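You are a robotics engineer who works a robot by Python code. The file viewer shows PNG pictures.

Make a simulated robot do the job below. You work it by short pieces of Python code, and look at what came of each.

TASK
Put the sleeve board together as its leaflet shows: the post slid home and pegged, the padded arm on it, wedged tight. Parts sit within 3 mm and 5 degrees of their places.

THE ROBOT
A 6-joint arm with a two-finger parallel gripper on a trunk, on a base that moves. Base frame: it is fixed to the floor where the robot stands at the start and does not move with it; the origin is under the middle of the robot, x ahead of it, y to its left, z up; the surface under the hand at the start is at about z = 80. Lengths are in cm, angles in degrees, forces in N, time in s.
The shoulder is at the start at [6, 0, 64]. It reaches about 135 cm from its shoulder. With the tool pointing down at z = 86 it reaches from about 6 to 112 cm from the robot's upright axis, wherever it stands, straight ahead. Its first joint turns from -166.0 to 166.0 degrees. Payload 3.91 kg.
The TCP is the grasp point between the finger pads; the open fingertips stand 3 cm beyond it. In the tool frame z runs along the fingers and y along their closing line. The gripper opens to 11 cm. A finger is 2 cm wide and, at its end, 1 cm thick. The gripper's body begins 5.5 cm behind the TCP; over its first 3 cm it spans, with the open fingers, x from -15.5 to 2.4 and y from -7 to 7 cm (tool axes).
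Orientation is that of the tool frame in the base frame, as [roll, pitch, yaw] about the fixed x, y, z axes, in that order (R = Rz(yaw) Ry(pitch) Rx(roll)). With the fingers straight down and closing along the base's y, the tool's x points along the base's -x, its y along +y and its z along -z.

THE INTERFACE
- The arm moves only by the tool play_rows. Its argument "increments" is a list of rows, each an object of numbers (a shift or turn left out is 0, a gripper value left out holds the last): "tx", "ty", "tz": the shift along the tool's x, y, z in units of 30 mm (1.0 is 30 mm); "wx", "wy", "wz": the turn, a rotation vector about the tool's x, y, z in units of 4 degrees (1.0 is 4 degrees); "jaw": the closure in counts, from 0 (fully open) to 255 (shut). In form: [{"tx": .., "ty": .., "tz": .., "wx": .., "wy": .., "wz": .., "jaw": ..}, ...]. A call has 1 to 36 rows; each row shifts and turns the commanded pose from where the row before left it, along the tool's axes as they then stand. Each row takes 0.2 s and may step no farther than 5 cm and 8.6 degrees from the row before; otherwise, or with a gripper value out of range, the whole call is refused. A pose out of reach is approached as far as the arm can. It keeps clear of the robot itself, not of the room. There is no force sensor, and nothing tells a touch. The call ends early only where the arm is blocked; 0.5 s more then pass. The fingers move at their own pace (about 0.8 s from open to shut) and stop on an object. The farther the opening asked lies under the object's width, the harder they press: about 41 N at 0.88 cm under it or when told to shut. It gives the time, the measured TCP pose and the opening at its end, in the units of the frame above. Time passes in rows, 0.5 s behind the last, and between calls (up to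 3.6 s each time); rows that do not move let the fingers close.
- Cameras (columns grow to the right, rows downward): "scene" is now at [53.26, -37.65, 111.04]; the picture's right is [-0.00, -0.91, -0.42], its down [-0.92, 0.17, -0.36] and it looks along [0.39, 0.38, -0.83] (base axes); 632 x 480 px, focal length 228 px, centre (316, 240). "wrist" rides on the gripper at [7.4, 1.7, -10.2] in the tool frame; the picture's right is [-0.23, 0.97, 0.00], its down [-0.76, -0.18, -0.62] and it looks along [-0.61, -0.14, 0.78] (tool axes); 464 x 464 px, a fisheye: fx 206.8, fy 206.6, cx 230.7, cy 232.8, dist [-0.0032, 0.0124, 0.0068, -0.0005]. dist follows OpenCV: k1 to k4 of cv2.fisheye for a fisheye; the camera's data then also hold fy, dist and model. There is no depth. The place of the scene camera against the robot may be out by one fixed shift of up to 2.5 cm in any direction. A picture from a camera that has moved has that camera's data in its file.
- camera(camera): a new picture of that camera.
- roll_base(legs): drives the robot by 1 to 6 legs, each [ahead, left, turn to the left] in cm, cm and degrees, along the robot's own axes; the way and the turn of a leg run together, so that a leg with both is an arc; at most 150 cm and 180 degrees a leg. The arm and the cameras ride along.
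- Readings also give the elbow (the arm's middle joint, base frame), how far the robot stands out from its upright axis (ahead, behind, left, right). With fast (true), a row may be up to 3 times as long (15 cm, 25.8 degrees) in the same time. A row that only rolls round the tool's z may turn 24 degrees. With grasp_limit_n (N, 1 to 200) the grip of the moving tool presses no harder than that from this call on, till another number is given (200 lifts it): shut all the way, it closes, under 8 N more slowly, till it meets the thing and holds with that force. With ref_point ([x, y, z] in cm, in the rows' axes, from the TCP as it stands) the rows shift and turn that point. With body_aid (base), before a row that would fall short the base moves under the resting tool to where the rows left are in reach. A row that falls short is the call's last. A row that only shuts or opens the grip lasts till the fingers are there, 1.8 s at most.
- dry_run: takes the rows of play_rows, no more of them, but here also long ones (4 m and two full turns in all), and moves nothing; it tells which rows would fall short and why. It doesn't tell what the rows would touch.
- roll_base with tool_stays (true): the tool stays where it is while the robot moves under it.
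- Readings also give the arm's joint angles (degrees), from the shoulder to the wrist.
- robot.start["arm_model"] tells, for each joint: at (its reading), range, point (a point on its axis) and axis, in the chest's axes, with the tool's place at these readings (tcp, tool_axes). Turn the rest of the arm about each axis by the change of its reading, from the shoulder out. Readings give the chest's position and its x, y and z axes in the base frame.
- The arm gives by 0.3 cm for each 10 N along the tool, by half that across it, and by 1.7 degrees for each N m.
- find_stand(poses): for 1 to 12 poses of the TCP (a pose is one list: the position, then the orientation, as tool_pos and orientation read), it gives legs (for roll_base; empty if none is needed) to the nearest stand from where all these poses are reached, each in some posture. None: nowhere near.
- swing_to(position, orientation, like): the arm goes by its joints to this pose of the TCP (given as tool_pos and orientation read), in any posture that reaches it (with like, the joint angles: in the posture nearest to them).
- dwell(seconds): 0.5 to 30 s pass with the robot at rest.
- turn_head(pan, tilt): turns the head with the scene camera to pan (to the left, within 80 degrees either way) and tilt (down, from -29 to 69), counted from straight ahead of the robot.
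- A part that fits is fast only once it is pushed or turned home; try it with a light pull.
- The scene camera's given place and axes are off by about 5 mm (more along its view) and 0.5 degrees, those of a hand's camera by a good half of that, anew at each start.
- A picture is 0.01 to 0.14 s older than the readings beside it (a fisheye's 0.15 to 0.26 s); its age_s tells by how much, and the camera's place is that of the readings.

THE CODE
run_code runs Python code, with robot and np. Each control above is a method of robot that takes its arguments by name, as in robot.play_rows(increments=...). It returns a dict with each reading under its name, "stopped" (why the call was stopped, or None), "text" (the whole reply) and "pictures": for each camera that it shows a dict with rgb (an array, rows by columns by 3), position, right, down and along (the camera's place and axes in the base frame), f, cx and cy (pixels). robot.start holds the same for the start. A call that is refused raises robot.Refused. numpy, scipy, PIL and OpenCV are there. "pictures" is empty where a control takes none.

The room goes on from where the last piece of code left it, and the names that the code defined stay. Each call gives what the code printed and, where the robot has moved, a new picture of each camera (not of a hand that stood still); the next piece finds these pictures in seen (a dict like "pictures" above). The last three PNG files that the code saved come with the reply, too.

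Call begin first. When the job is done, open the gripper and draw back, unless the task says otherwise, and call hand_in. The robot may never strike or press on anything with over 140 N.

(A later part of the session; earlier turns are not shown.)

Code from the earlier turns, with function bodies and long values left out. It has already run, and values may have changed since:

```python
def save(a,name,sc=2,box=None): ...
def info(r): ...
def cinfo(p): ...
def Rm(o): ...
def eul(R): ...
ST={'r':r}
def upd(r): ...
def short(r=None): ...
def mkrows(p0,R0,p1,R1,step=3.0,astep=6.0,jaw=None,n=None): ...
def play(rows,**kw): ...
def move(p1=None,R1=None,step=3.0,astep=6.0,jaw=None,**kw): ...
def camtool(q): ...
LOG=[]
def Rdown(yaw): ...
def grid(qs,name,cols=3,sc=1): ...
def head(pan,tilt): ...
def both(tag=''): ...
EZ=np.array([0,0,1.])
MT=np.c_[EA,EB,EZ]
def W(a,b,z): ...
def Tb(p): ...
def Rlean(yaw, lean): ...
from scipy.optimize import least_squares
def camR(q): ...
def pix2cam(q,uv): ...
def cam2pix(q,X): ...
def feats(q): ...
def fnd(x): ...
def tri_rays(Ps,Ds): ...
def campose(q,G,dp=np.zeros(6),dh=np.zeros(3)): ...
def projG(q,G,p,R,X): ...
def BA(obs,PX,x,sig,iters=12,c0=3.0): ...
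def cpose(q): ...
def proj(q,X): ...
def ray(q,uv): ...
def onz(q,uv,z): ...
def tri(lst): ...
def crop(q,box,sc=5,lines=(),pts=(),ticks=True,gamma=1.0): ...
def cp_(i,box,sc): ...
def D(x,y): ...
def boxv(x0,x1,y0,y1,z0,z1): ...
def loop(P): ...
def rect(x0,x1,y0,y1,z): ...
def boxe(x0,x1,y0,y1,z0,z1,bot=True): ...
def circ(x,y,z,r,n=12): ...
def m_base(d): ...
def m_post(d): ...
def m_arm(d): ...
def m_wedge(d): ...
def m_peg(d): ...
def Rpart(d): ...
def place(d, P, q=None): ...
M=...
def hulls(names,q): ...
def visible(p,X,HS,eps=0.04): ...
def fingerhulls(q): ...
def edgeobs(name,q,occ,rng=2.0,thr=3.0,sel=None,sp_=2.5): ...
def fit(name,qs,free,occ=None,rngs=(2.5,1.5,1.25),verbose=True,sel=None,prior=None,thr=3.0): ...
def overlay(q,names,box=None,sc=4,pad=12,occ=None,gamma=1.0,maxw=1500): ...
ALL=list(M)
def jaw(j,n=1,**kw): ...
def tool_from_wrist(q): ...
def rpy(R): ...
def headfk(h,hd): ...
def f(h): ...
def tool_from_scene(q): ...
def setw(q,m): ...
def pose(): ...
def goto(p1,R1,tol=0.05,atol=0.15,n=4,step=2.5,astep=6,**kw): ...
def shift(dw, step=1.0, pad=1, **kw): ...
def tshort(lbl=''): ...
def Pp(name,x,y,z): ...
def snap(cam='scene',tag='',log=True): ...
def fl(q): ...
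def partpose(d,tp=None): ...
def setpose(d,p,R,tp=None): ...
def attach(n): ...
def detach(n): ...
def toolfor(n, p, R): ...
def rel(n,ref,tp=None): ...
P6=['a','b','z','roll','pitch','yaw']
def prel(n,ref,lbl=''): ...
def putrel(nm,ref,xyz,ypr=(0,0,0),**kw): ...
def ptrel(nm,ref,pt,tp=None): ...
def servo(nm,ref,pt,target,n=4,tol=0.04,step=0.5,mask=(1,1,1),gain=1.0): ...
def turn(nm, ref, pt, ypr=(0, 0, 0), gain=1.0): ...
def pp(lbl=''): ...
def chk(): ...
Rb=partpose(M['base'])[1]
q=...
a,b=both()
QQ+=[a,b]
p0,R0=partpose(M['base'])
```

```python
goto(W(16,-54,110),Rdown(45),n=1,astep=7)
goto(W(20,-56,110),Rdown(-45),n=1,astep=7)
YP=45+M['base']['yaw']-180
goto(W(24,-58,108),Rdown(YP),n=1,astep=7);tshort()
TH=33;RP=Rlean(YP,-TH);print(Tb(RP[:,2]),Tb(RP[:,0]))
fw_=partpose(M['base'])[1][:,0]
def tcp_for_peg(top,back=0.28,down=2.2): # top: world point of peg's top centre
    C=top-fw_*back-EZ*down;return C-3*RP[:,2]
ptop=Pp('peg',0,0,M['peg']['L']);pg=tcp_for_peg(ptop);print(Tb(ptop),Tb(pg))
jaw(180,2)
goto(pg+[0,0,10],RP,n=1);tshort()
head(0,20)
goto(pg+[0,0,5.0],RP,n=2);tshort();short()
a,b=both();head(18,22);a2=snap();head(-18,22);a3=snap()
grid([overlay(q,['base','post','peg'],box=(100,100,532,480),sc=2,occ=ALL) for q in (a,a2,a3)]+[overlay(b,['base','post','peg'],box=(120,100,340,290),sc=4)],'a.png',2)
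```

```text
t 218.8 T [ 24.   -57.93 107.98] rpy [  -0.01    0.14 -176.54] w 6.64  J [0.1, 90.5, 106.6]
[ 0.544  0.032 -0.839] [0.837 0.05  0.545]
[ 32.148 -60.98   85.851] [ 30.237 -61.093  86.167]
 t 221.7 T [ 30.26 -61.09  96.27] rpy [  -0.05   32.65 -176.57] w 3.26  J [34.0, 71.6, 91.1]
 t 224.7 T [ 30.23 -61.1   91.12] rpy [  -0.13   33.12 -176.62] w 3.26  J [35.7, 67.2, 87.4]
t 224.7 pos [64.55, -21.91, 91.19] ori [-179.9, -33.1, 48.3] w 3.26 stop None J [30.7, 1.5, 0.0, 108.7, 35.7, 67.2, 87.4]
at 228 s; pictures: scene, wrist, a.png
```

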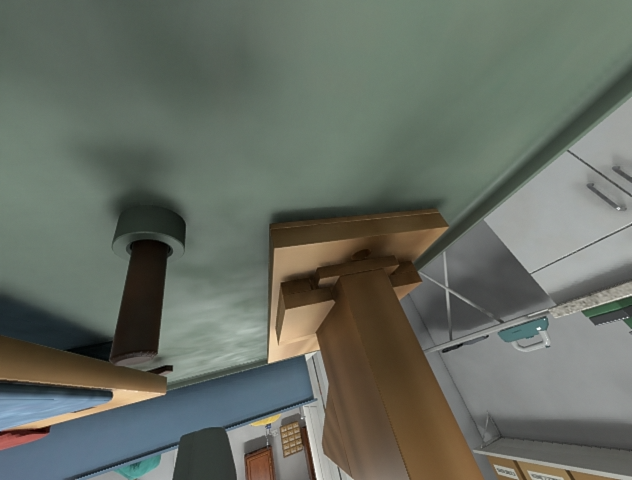

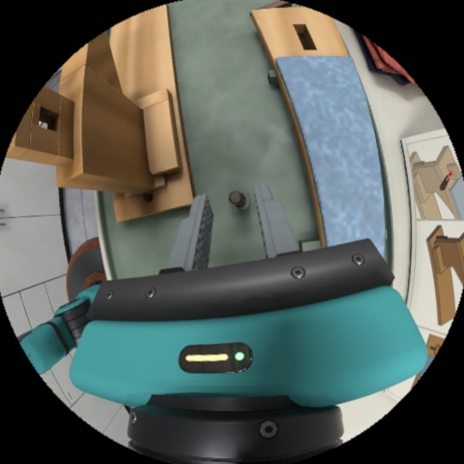

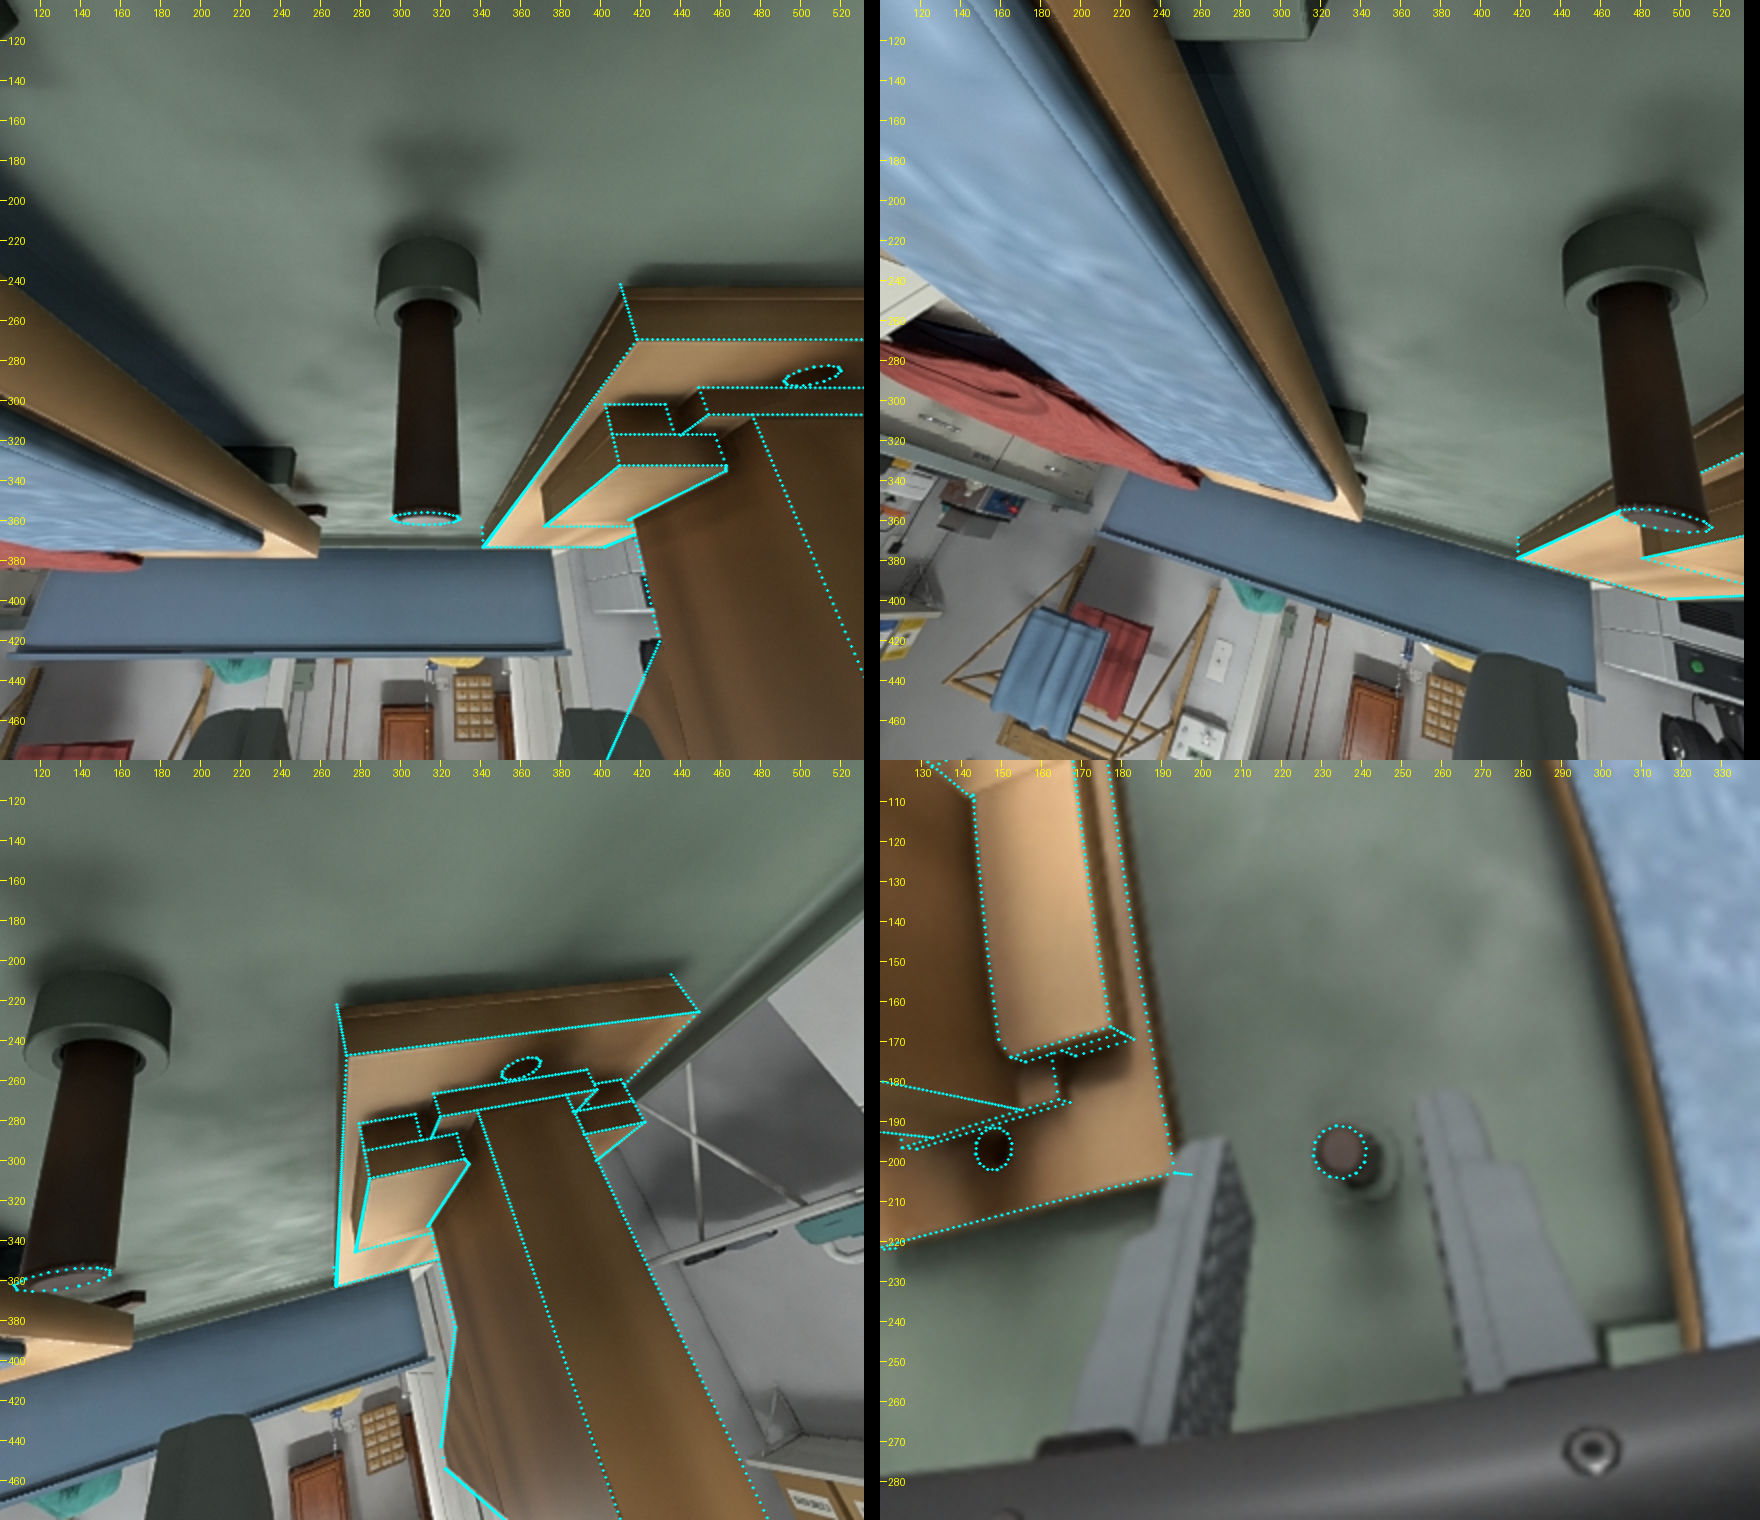

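```python
def m_peg(d):
    r=d['r'];c=d.get('c',0.08);L=d['L']
    E=loop(circ(0,0,L,(r-c)*1.02))+loop(circ(0,0,0,(r-c)*1.02))
    if '_cam' in d:
        v=d['_cam'];D_=np.hypot(v[0],v[1]);ph=np.arctan2(v[1],v[0]);al=np.arccos(min(.999,r/D_))
        for s in(1,-1):
            x_,y_=r*np.cos(ph+s*al),r*np.sin(ph+s*al)
            zs=np.linspace(d.get('zmin',c),L-c,4)
            E+=[((x_,y_,zs[k]),(x_,y_,zs[k+1])) for k in range(3)]
    return E,[np.array(circ(0,0,L,r-.03)+circ(0,0,0,r-.03))]
M['peg']['fn']=m_peg
def setcam(d,q):
    p,R=partpose(d,(q['tp'],q['tR']));d['_cam']=R.T@(cpose(q)[0]-p)
def fitpeg(qs,free,rngs=(4,2,1.5),sel=None,occ=None):
    d=M['peg'];x0=np.array([d.get(k,0.) for k in free]);pri=np.array([5 if k in('roll','pitch') else .5 for k in free])
    for rng in rngs:
        O=[]
        for q in qs:
            setcam(d,q);o=edgeobs('peg',q,occ or ALL,rng,sel=sel)
            if o is not None and len(o['ei']):O.append((q,o))
        def f(x_):
            dd=dict(d);dd.update(zip(free,x_));out=[]
            for q,o in O:
                setcam(dd,q);E=place(dd,np.array(m_peg(dd)[0]).reshape(-1,3),q).reshape(-1,2,3);X=E[o['ei'],0]*(1-o['tt'][:,None])+E[o['ei'],1]*o['tt'][:,None]
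                out.append(((proj(q,X)-o['u'])*o['nr']).sum(1)*o['w'])
            return np.r_[np.concatenate(out),(x_-x0)/pri*.3]
        s_=least_squares(f,[d.get(k,0.) for k in free],loss='cauchy',f_scale=.25*rng);d.update(zip(free,map(float,s_.x)))
    sd=0.4*np.sqrt(np.diag(np.linalg.pinv(s_.jac.T@s_.jac)))
    print('peg n',len(s_.fun),'med',round(np.median(np.abs(s_.fun)),3),' '.join(f'{k}={d[k]:.2f}({e_:.2f})' for k,e_ in zip(free,sd)))
def ov(q,names,**kw):
    setcam(M['peg'],q);return overlay(q,names,**kw)
M['peg'].update(zmin=2.0,z=80.39,L=5.46,r=.6)
SELP=list(range(12))+list(range(24,30))
fitpeg([a,a2,a3,QQ[2],LOG[37],LOG[31],LOG[25]],['a','b','L','r','roll','pitch'],sel=SELP)
fit('base',[a,a3,b],['a','b','z','yaw'],ALL)
ptop=Pp('peg',0,0,M['peg']['L']);print(Tb(ptop),Tb(Pp('peg',0,0,4)))
head(0,30)
pg=tcp_for_peg(Pp('peg',0,0,4)+EZ*(M['peg']['L']-4),back=0.25,down=2.1)
goto(pg,RP,n=4,step=1,tol=.04);tshort();print(Tb(pg))
a,b=both()
grid([ov(a,['base','post','peg'],box=(100,100,532,480),sc=2,occ=ALL),ov(b,['base','post','peg'],box=(160,130,310,270),sc=6)],'a.png',2)
```

```text
peg n 390 med 0.333 a=32.16(0.01) b=-60.97(0.01) L=5.50(0.00) r=0.58(0.00) roll=0.04(0.11) pitch=0.30(0.20)
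base n 498 med 0.224 a=32.25(0.01) b=-50.52(0.01) z=81.99(0.01) yaw=3.28(0.05)
[ 32.19  -60.97   85.886] [ 32.182 -60.969  84.39 ]
 t 232.6 T [ 30.31 -61.18  86.22] rpy [  -0.43   33.15 -176.77] w 3.26  J [37.1, 63.2, 84.2]
[ 30.302 -61.081  86.302]
at 233 s; pictures: scene, wrist, a.png
```

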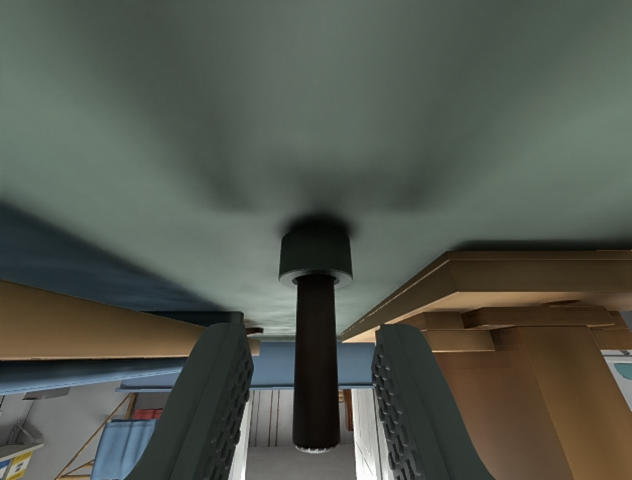

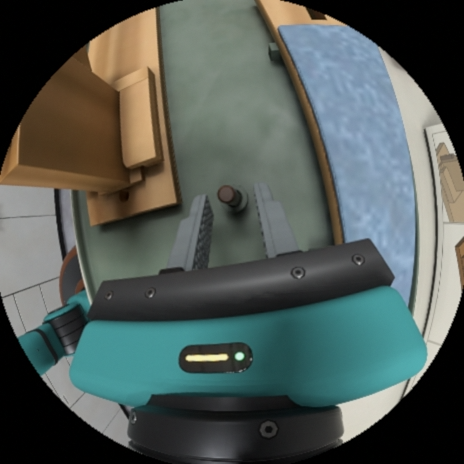

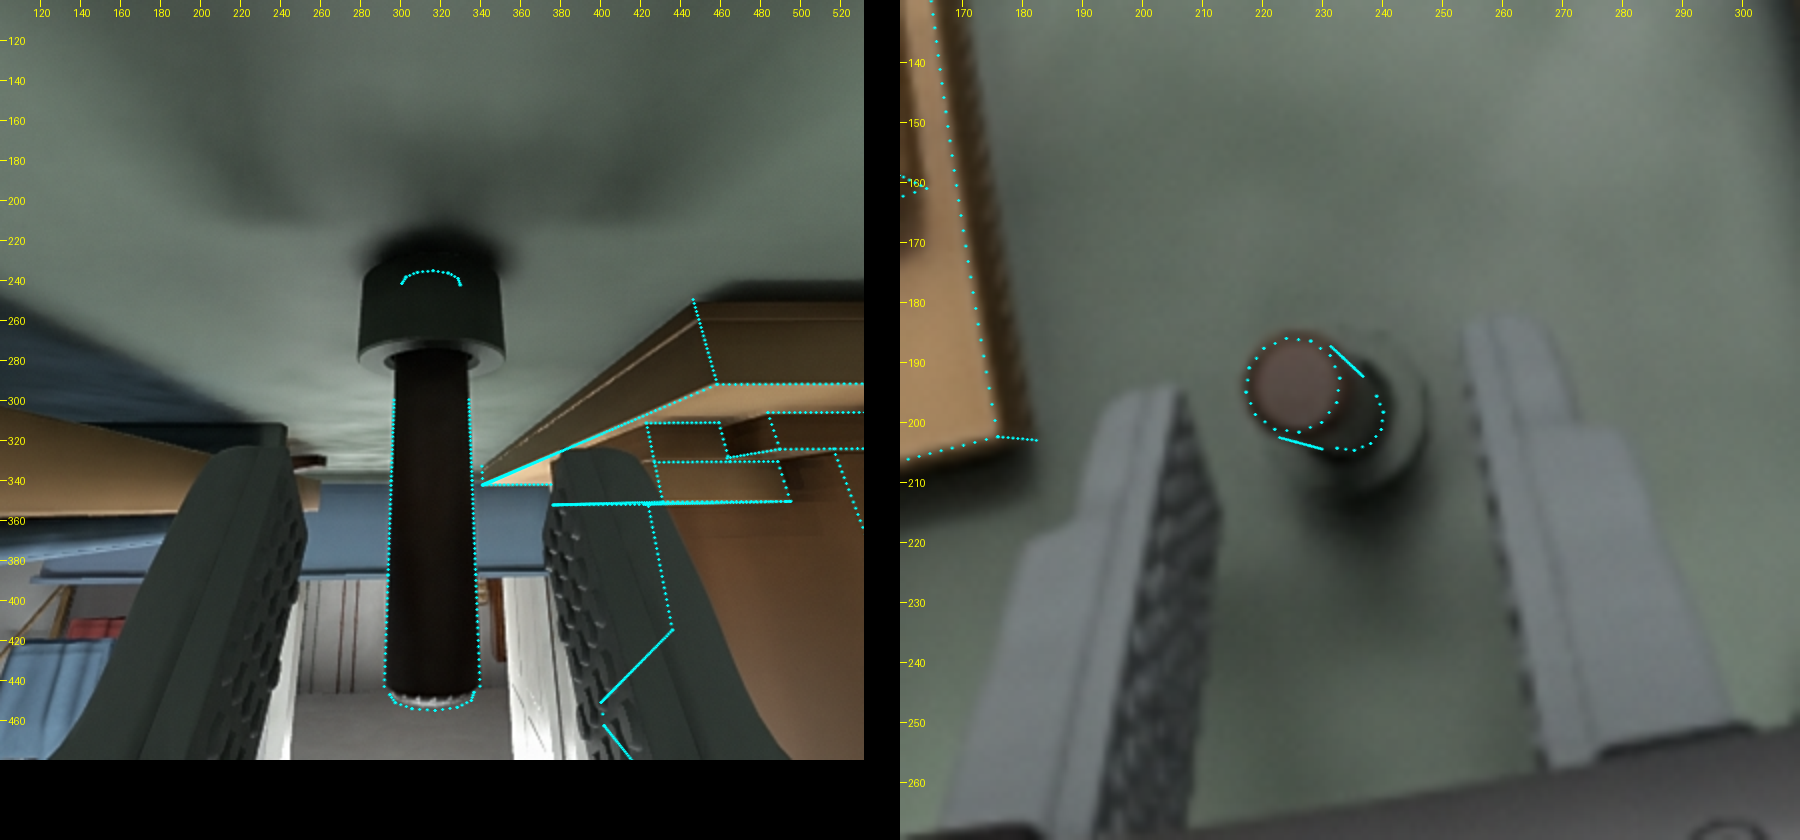

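```python
shift(partpose(M['base'])[1]@[0.04,0.07,0],pad=2)
jaw(205,2);jaw(218,2);jaw(255,1,grasp_limit_n=30);jaw(255,3);tshort('closed')
a,b=both()
attach('peg');print({k:round(M['peg'][k],2) for k in P6})
shift([0,0,2.2],step=.4);shift([0,0,4],step=1);tshort()
a,b=both();head(20,22);a2=snap();head(-20,22);a3=snap()
M['peg']['zmin']=.1
fitpeg([a,b,a2,a3],['a','b','z','roll','pitch'],occ=['peg'])
print(partpose(M['peg'],pose())[1][:,2]@MT)
grid([ov(q,['peg'],box=(100,100,532,480),sc=2) for q in (a,a2,a3)]+[ov(b,['peg'],box=(160,130,310,260),sc=5.7)],'a.png',2)
```

```text
closed t 237.5 T [ 30.36 -61.05  86.25] rpy [  -0.57   33.21 -176.85] w 1.05  J [37.1, 63.3, 84.3]
{'a': 1.71, 'b': 0.08, 'z': -5.88, 'roll': -2.72, 'pitch': 33.4, 'yaw': 175.84}
 t 240.9 T [ 30.3  -61.07  92.5 ] rpy [  -0.61   33.19 -176.88] w 1.08  J [35.4, 68.7, 88.5]
peg n 229 med 0.25 a=1.65(0.01) b=0.03(0.00) z=-5.87(0.01) roll=-2.68(0.09) pitch=33.14(0.18)
[ 0.    -0.002  1.   ]
at 244 s; pictures: scene, wrist, a.png
```

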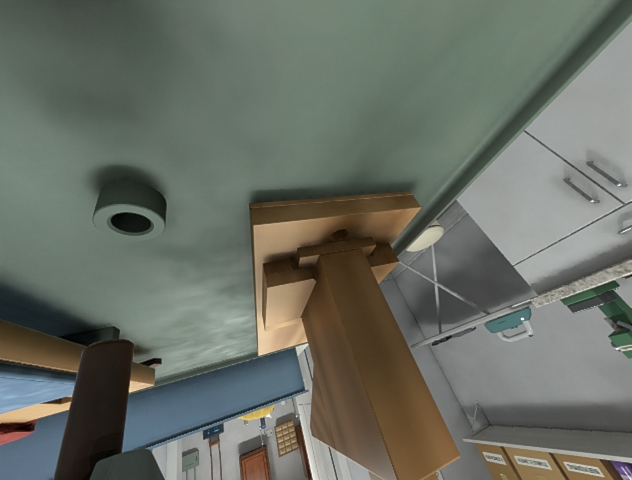

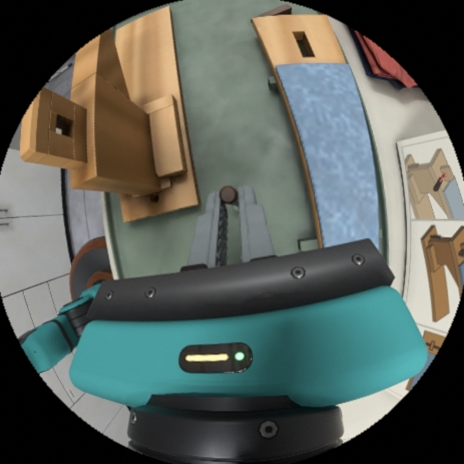

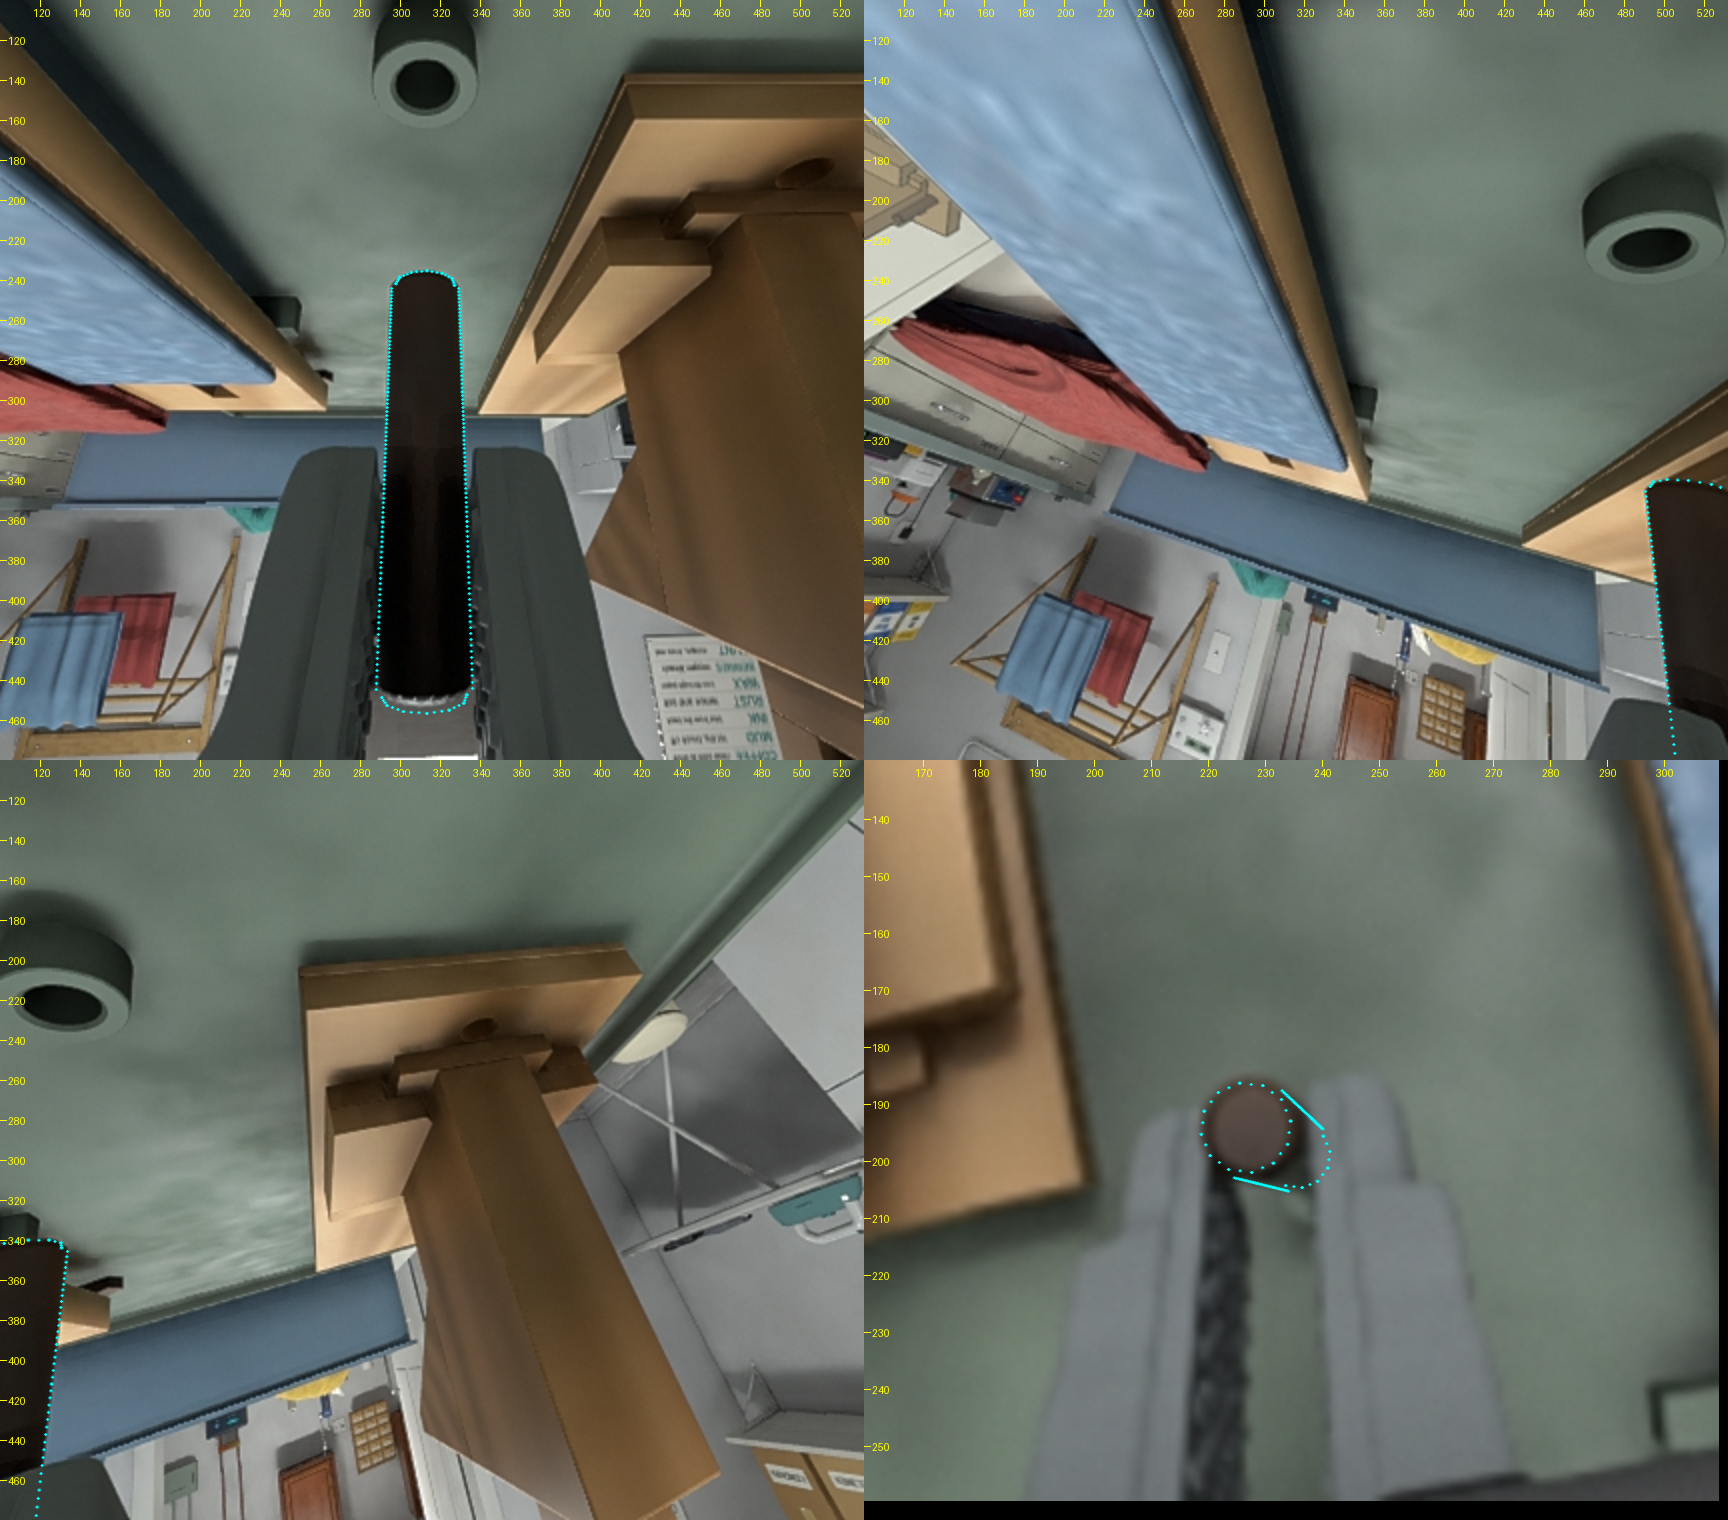

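```python
fitpeg([a,b,a2,a3],['a','b','z','roll','pitch','L'],occ=['peg'])
head(0,25)
BP=(0,0,0)
def pk(lbl=''):
    tp=pose();p,R=partpose(M['peg'],tp);p0,R0=partpose(M['base']);ax=R0.T@R[:,2]
    C=R0.T@(tp[0]+tp[1]@[1,0,3]-p0)
    print(lbl,'peg bottom',np.round(R0.T@(p-p0),2),'lean',np.round(np.degrees(ax[:2]),2),'corner',np.round(C,2),ST['r']['width'],ST['r']['stopped'] or '')
servo('peg','base',BP,(0,0,4),n=1,step=1.5);pk()
servo('peg','base',BP,(1.2,0,1.2),n=2,step=.7);pk()
a,b=both();head(18,24);a2=snap();head(-18,24);a3=snap();head(0,25)
fit('base',[a,b,a2,a3],['a','b','z','yaw'],ALL);fit('post',[a,b,a2,a3],['a','b','yaw'],ALL);prel('post','base')
fitpeg([a,b,a2,a3],['a','b','z','roll','pitch']);pk()
grid([ov(q,['peg','base','post'],box=bx,sc=2.6) for q,bx in ((a,(150,150,480,450)),(a2,(300,150,630,450)),(a3,(0,150,330,450)))]+[ov(b,['peg','base','post'],box=(160,130,310,260),sc=5.7)],'a.png',2)
```

```text
peg n 239 med 0.242 a=1.65(0.01) b=0.03(0.00) z=-5.87(0.01) roll=-2.65(0.08) pitch=33.17(0.17) L=5.44(0.01)
 peg bottom [0.05 0.01 3.96] lean [ 0.11 -0.  ] corner [0.7  0.01 7.82] 1.08 
 peg bottom [1.2  0.01 1.19] lean [ 0.11 -0.03] corner [1.85 0.02 5.05] 1.08 
base n 745 med 0.204 a=32.28(0.00) b=-50.49(0.00) z=81.98(0.00) yaw=3.35(0.04)
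post n 334 med 0.259 a=34.99(0.01) b=-50.39(0.00) yaw=3.80(0.05)
 post in base [ 2.71 -0.06  0.  ] [0.   0.   0.45] w 1.08 
peg n 199 med 0.356 a=1.69(0.01) b=-0.01(0.00) z=-5.85(0.01) roll=-2.50(0.10) pitch=33.06(0.19)
 peg bottom [1.16 0.03 1.21] lean [-0.11 -0.17] corner [ 1.85 -0.01  5.07] 1.08
at 254 s; pictures: scene, wrist, a.png
```

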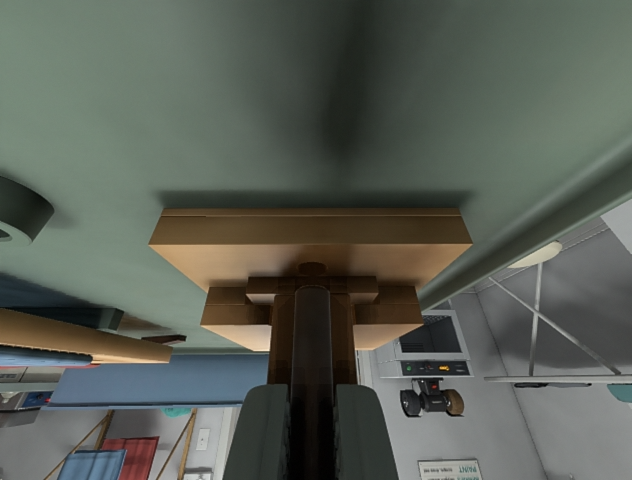

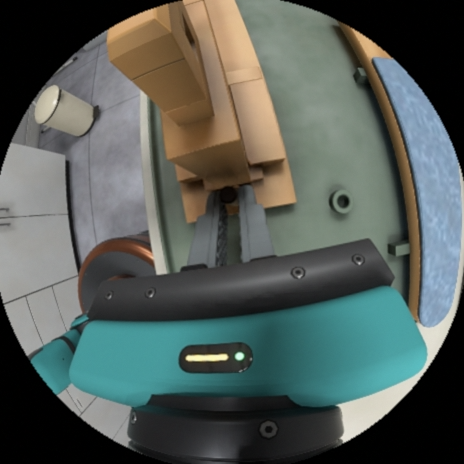

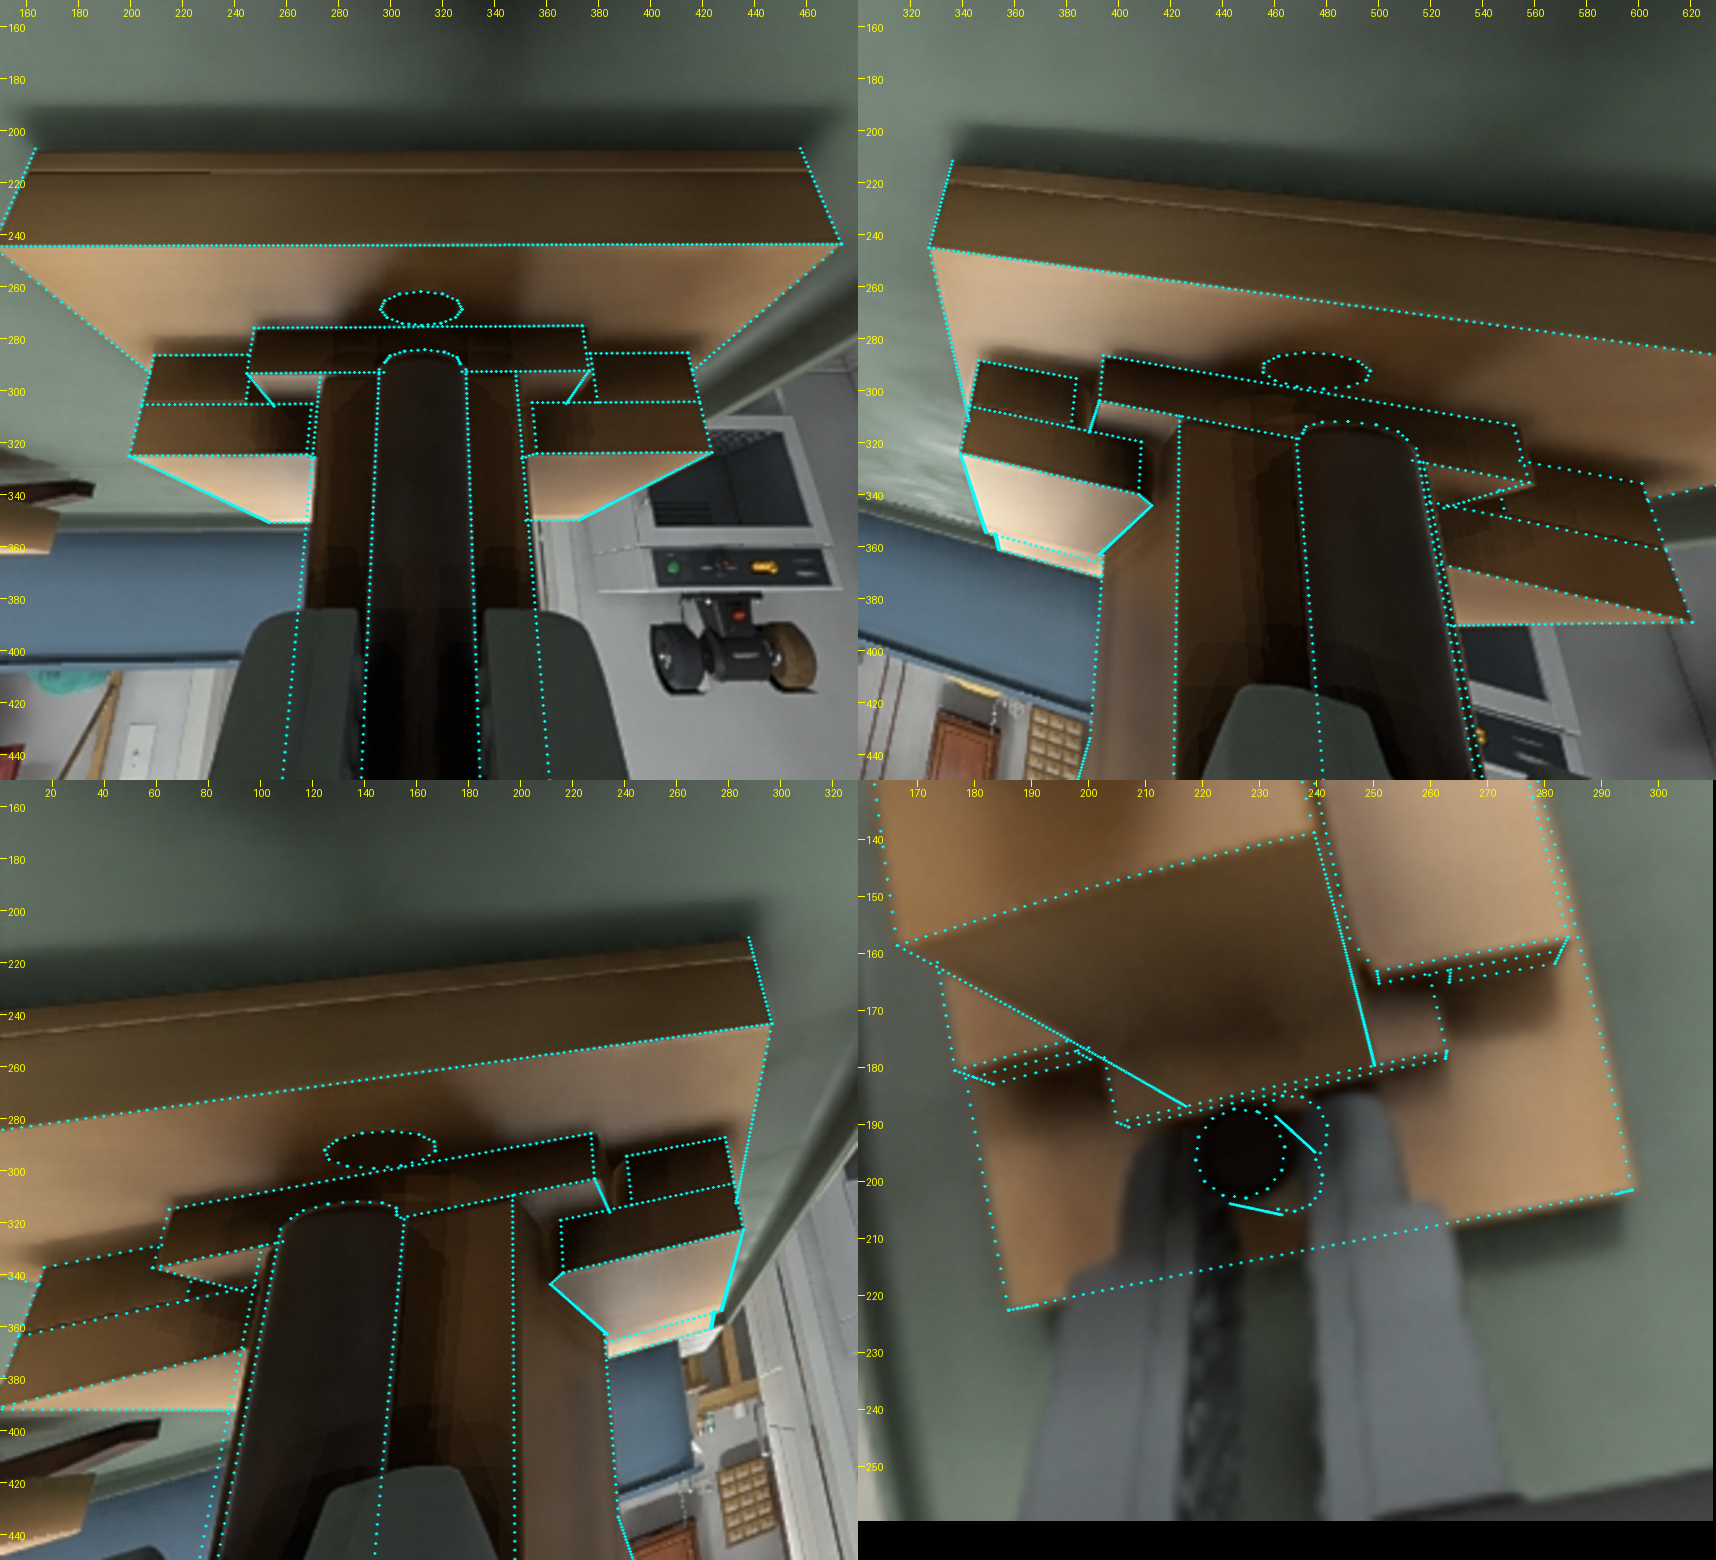

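```python
M['peg'].update(a=1.67,b=0.01,z=-5.86,roll=-2.58,pitch=33.12)
head(0,28)
servo('peg','base',BP,(1.98,0,0.5),n=4,step=.3,tol=.03,gain=.8);pk()
servo('peg','base',BP,(1.99,0,0.15),n=3,step=.2,tol=.03,gain=.8);pk()
q0=snap()
for k in range(3):
    shift([0,0,-.22],step=.12,pad=2);pk()
q=snap();d0=dict(M['peg']);fit('base',[q],['a','b','yaw'],ALL);pk()
grid([ov(q_,['peg','base','post'],box=(200,170,430,470),sc=3.5,gamma=.6) for q_ in (q0,q)],'a.png',2)
save(crop(q,(200,170,430,470),3.5,gamma=.5),'b.png',1)
```

```text
peg bottom [ 1.98 -0.04  0.5 ] lean [ 0.04 -0.17] corner [ 2.65 -0.06  4.35] 1.08 
 peg bottom [2.04 0.04 0.17] lean [ 0.04 -0.17] corner [2.71 0.02 4.02] 1.08 
 peg bottom [ 1.94  0.03 -0.07] lean [ 0.04 -0.17] corner [2.61 0.01 3.78] 1.08 
 peg bottom [ 1.99 -0.03 -0.32] lean [ 0.04 -0.18] corner [ 2.66 -0.06  3.53] 1.08 
 peg bottom [ 1.99 -0.03 -0.52] lean [ 0.08 -0.18] corner [ 2.66 -0.06  3.34] 1.08 
base n 217 med 0.161 a=32.30(0.00) b=-50.47(0.01) yaw=3.18(0.12)
 peg bottom [ 1.97 -0.05 -0.52] lean [ 0.08 -0.18] corner [ 2.64 -0.07  3.34] 1.08
at 263 s; pictures: scene, wrist, a.png, b.png
```

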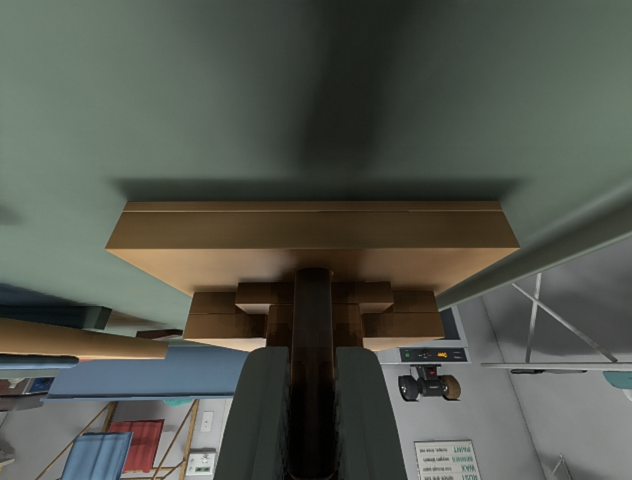

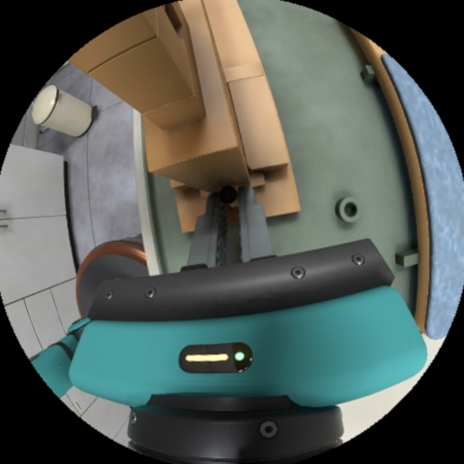

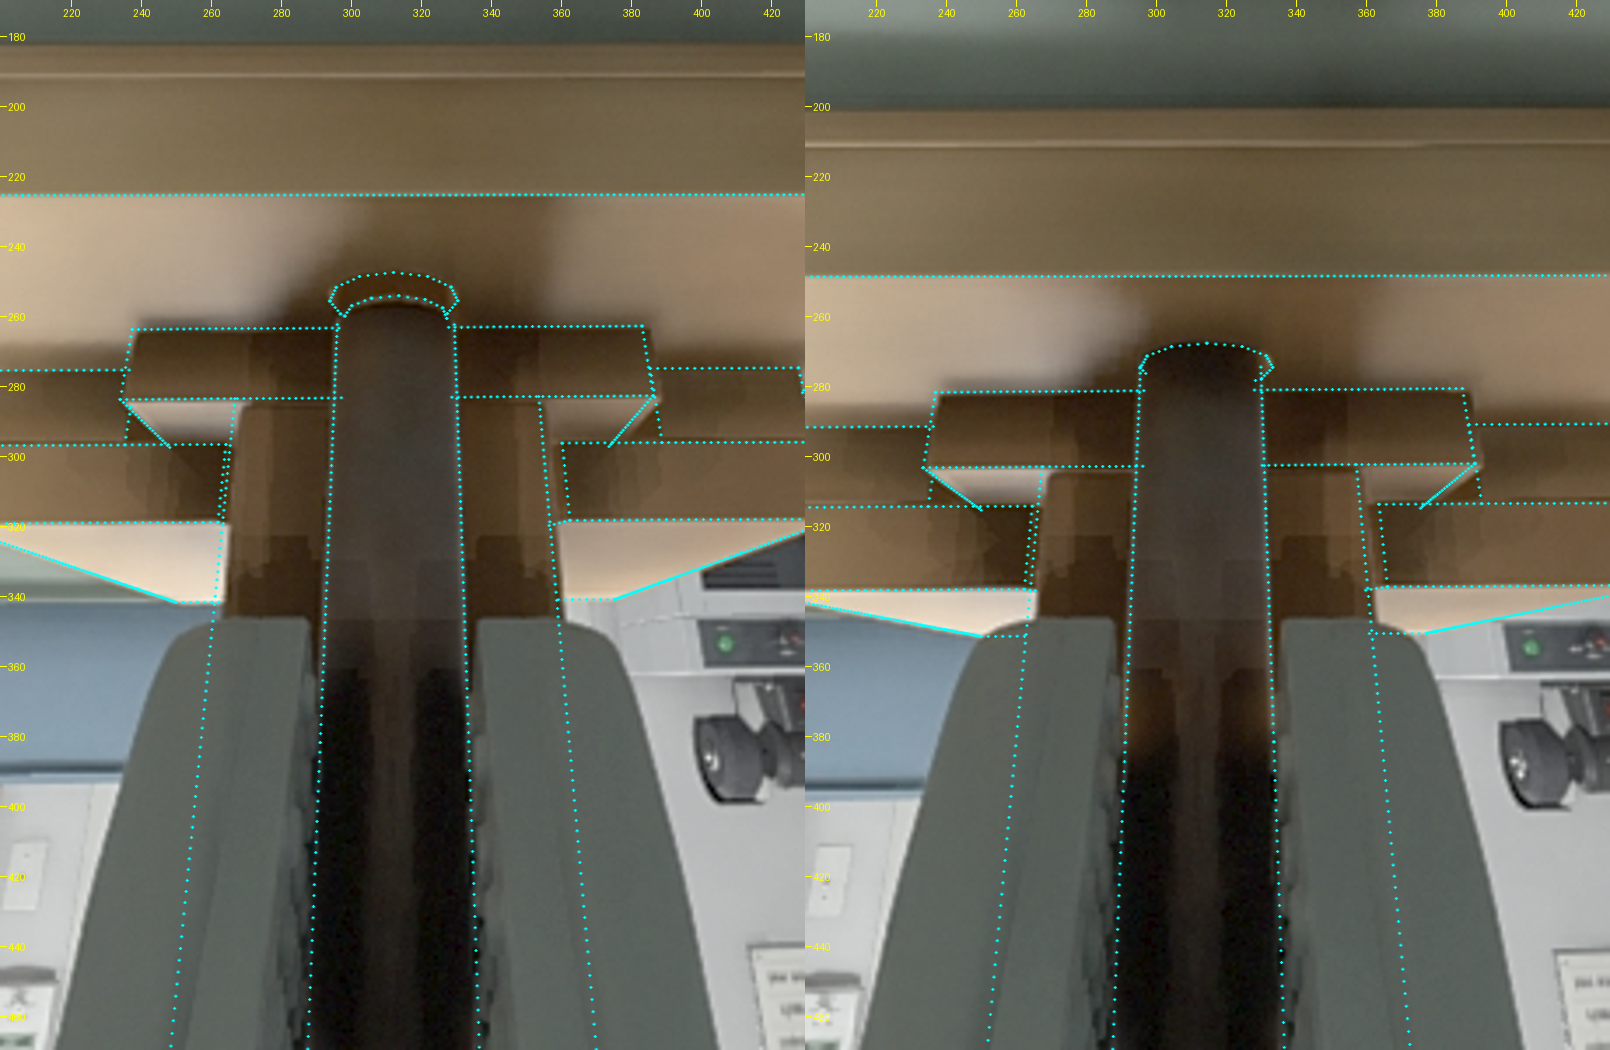

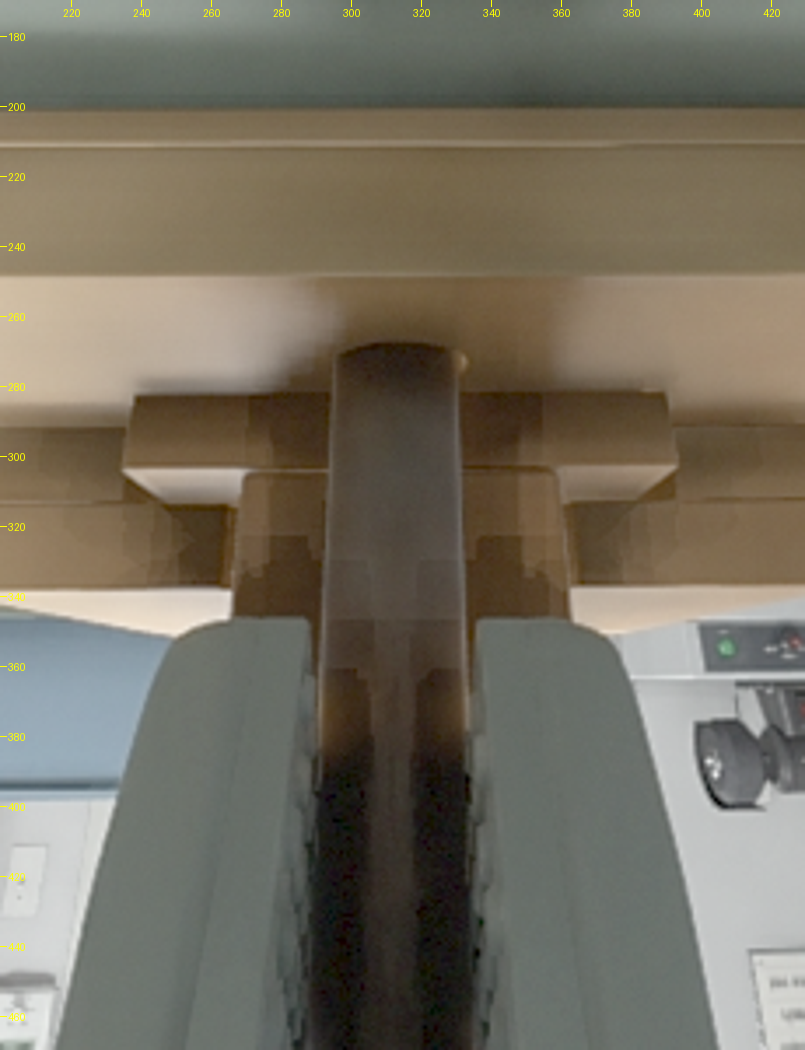

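```python
head(0,31);q0=snap()
for k in range(5):
    z0_=pose()[0][2]
    shift([0,0,-.22],step=.12,pad=2);pk()
q=snap()
grid([crop(q_,(240,220,400,480),4,gamma=.5) for q_ in (q0,q)],'a.png',2)
```

```text
peg bottom [ 1.98 -0.05 -0.71] lean [ 0.08 -0.18] corner [ 2.66 -0.07  3.14] 1.08 
 peg bottom [ 1.98 -0.05 -0.94] lean [ 0.08 -0.19] corner [ 2.66 -0.06  2.91] 1.08 
 peg bottom [ 1.99 -0.03 -1.15] lean [ 0.05 -0.19] corner [ 2.66 -0.05  2.71] 1.08 
 peg bottom [ 1.99 -0.03 -1.15] lean [-0.16 -0.12] corner [ 2.65 -0.05  2.7 ] 1.08 
 peg bottom [ 1.99 -0.04 -1.16] lean [-0.42 -0.07] corner [ 2.63 -0.05  2.7 ] 1.08
at 269 s; pictures: scene, wrist, a.png
```

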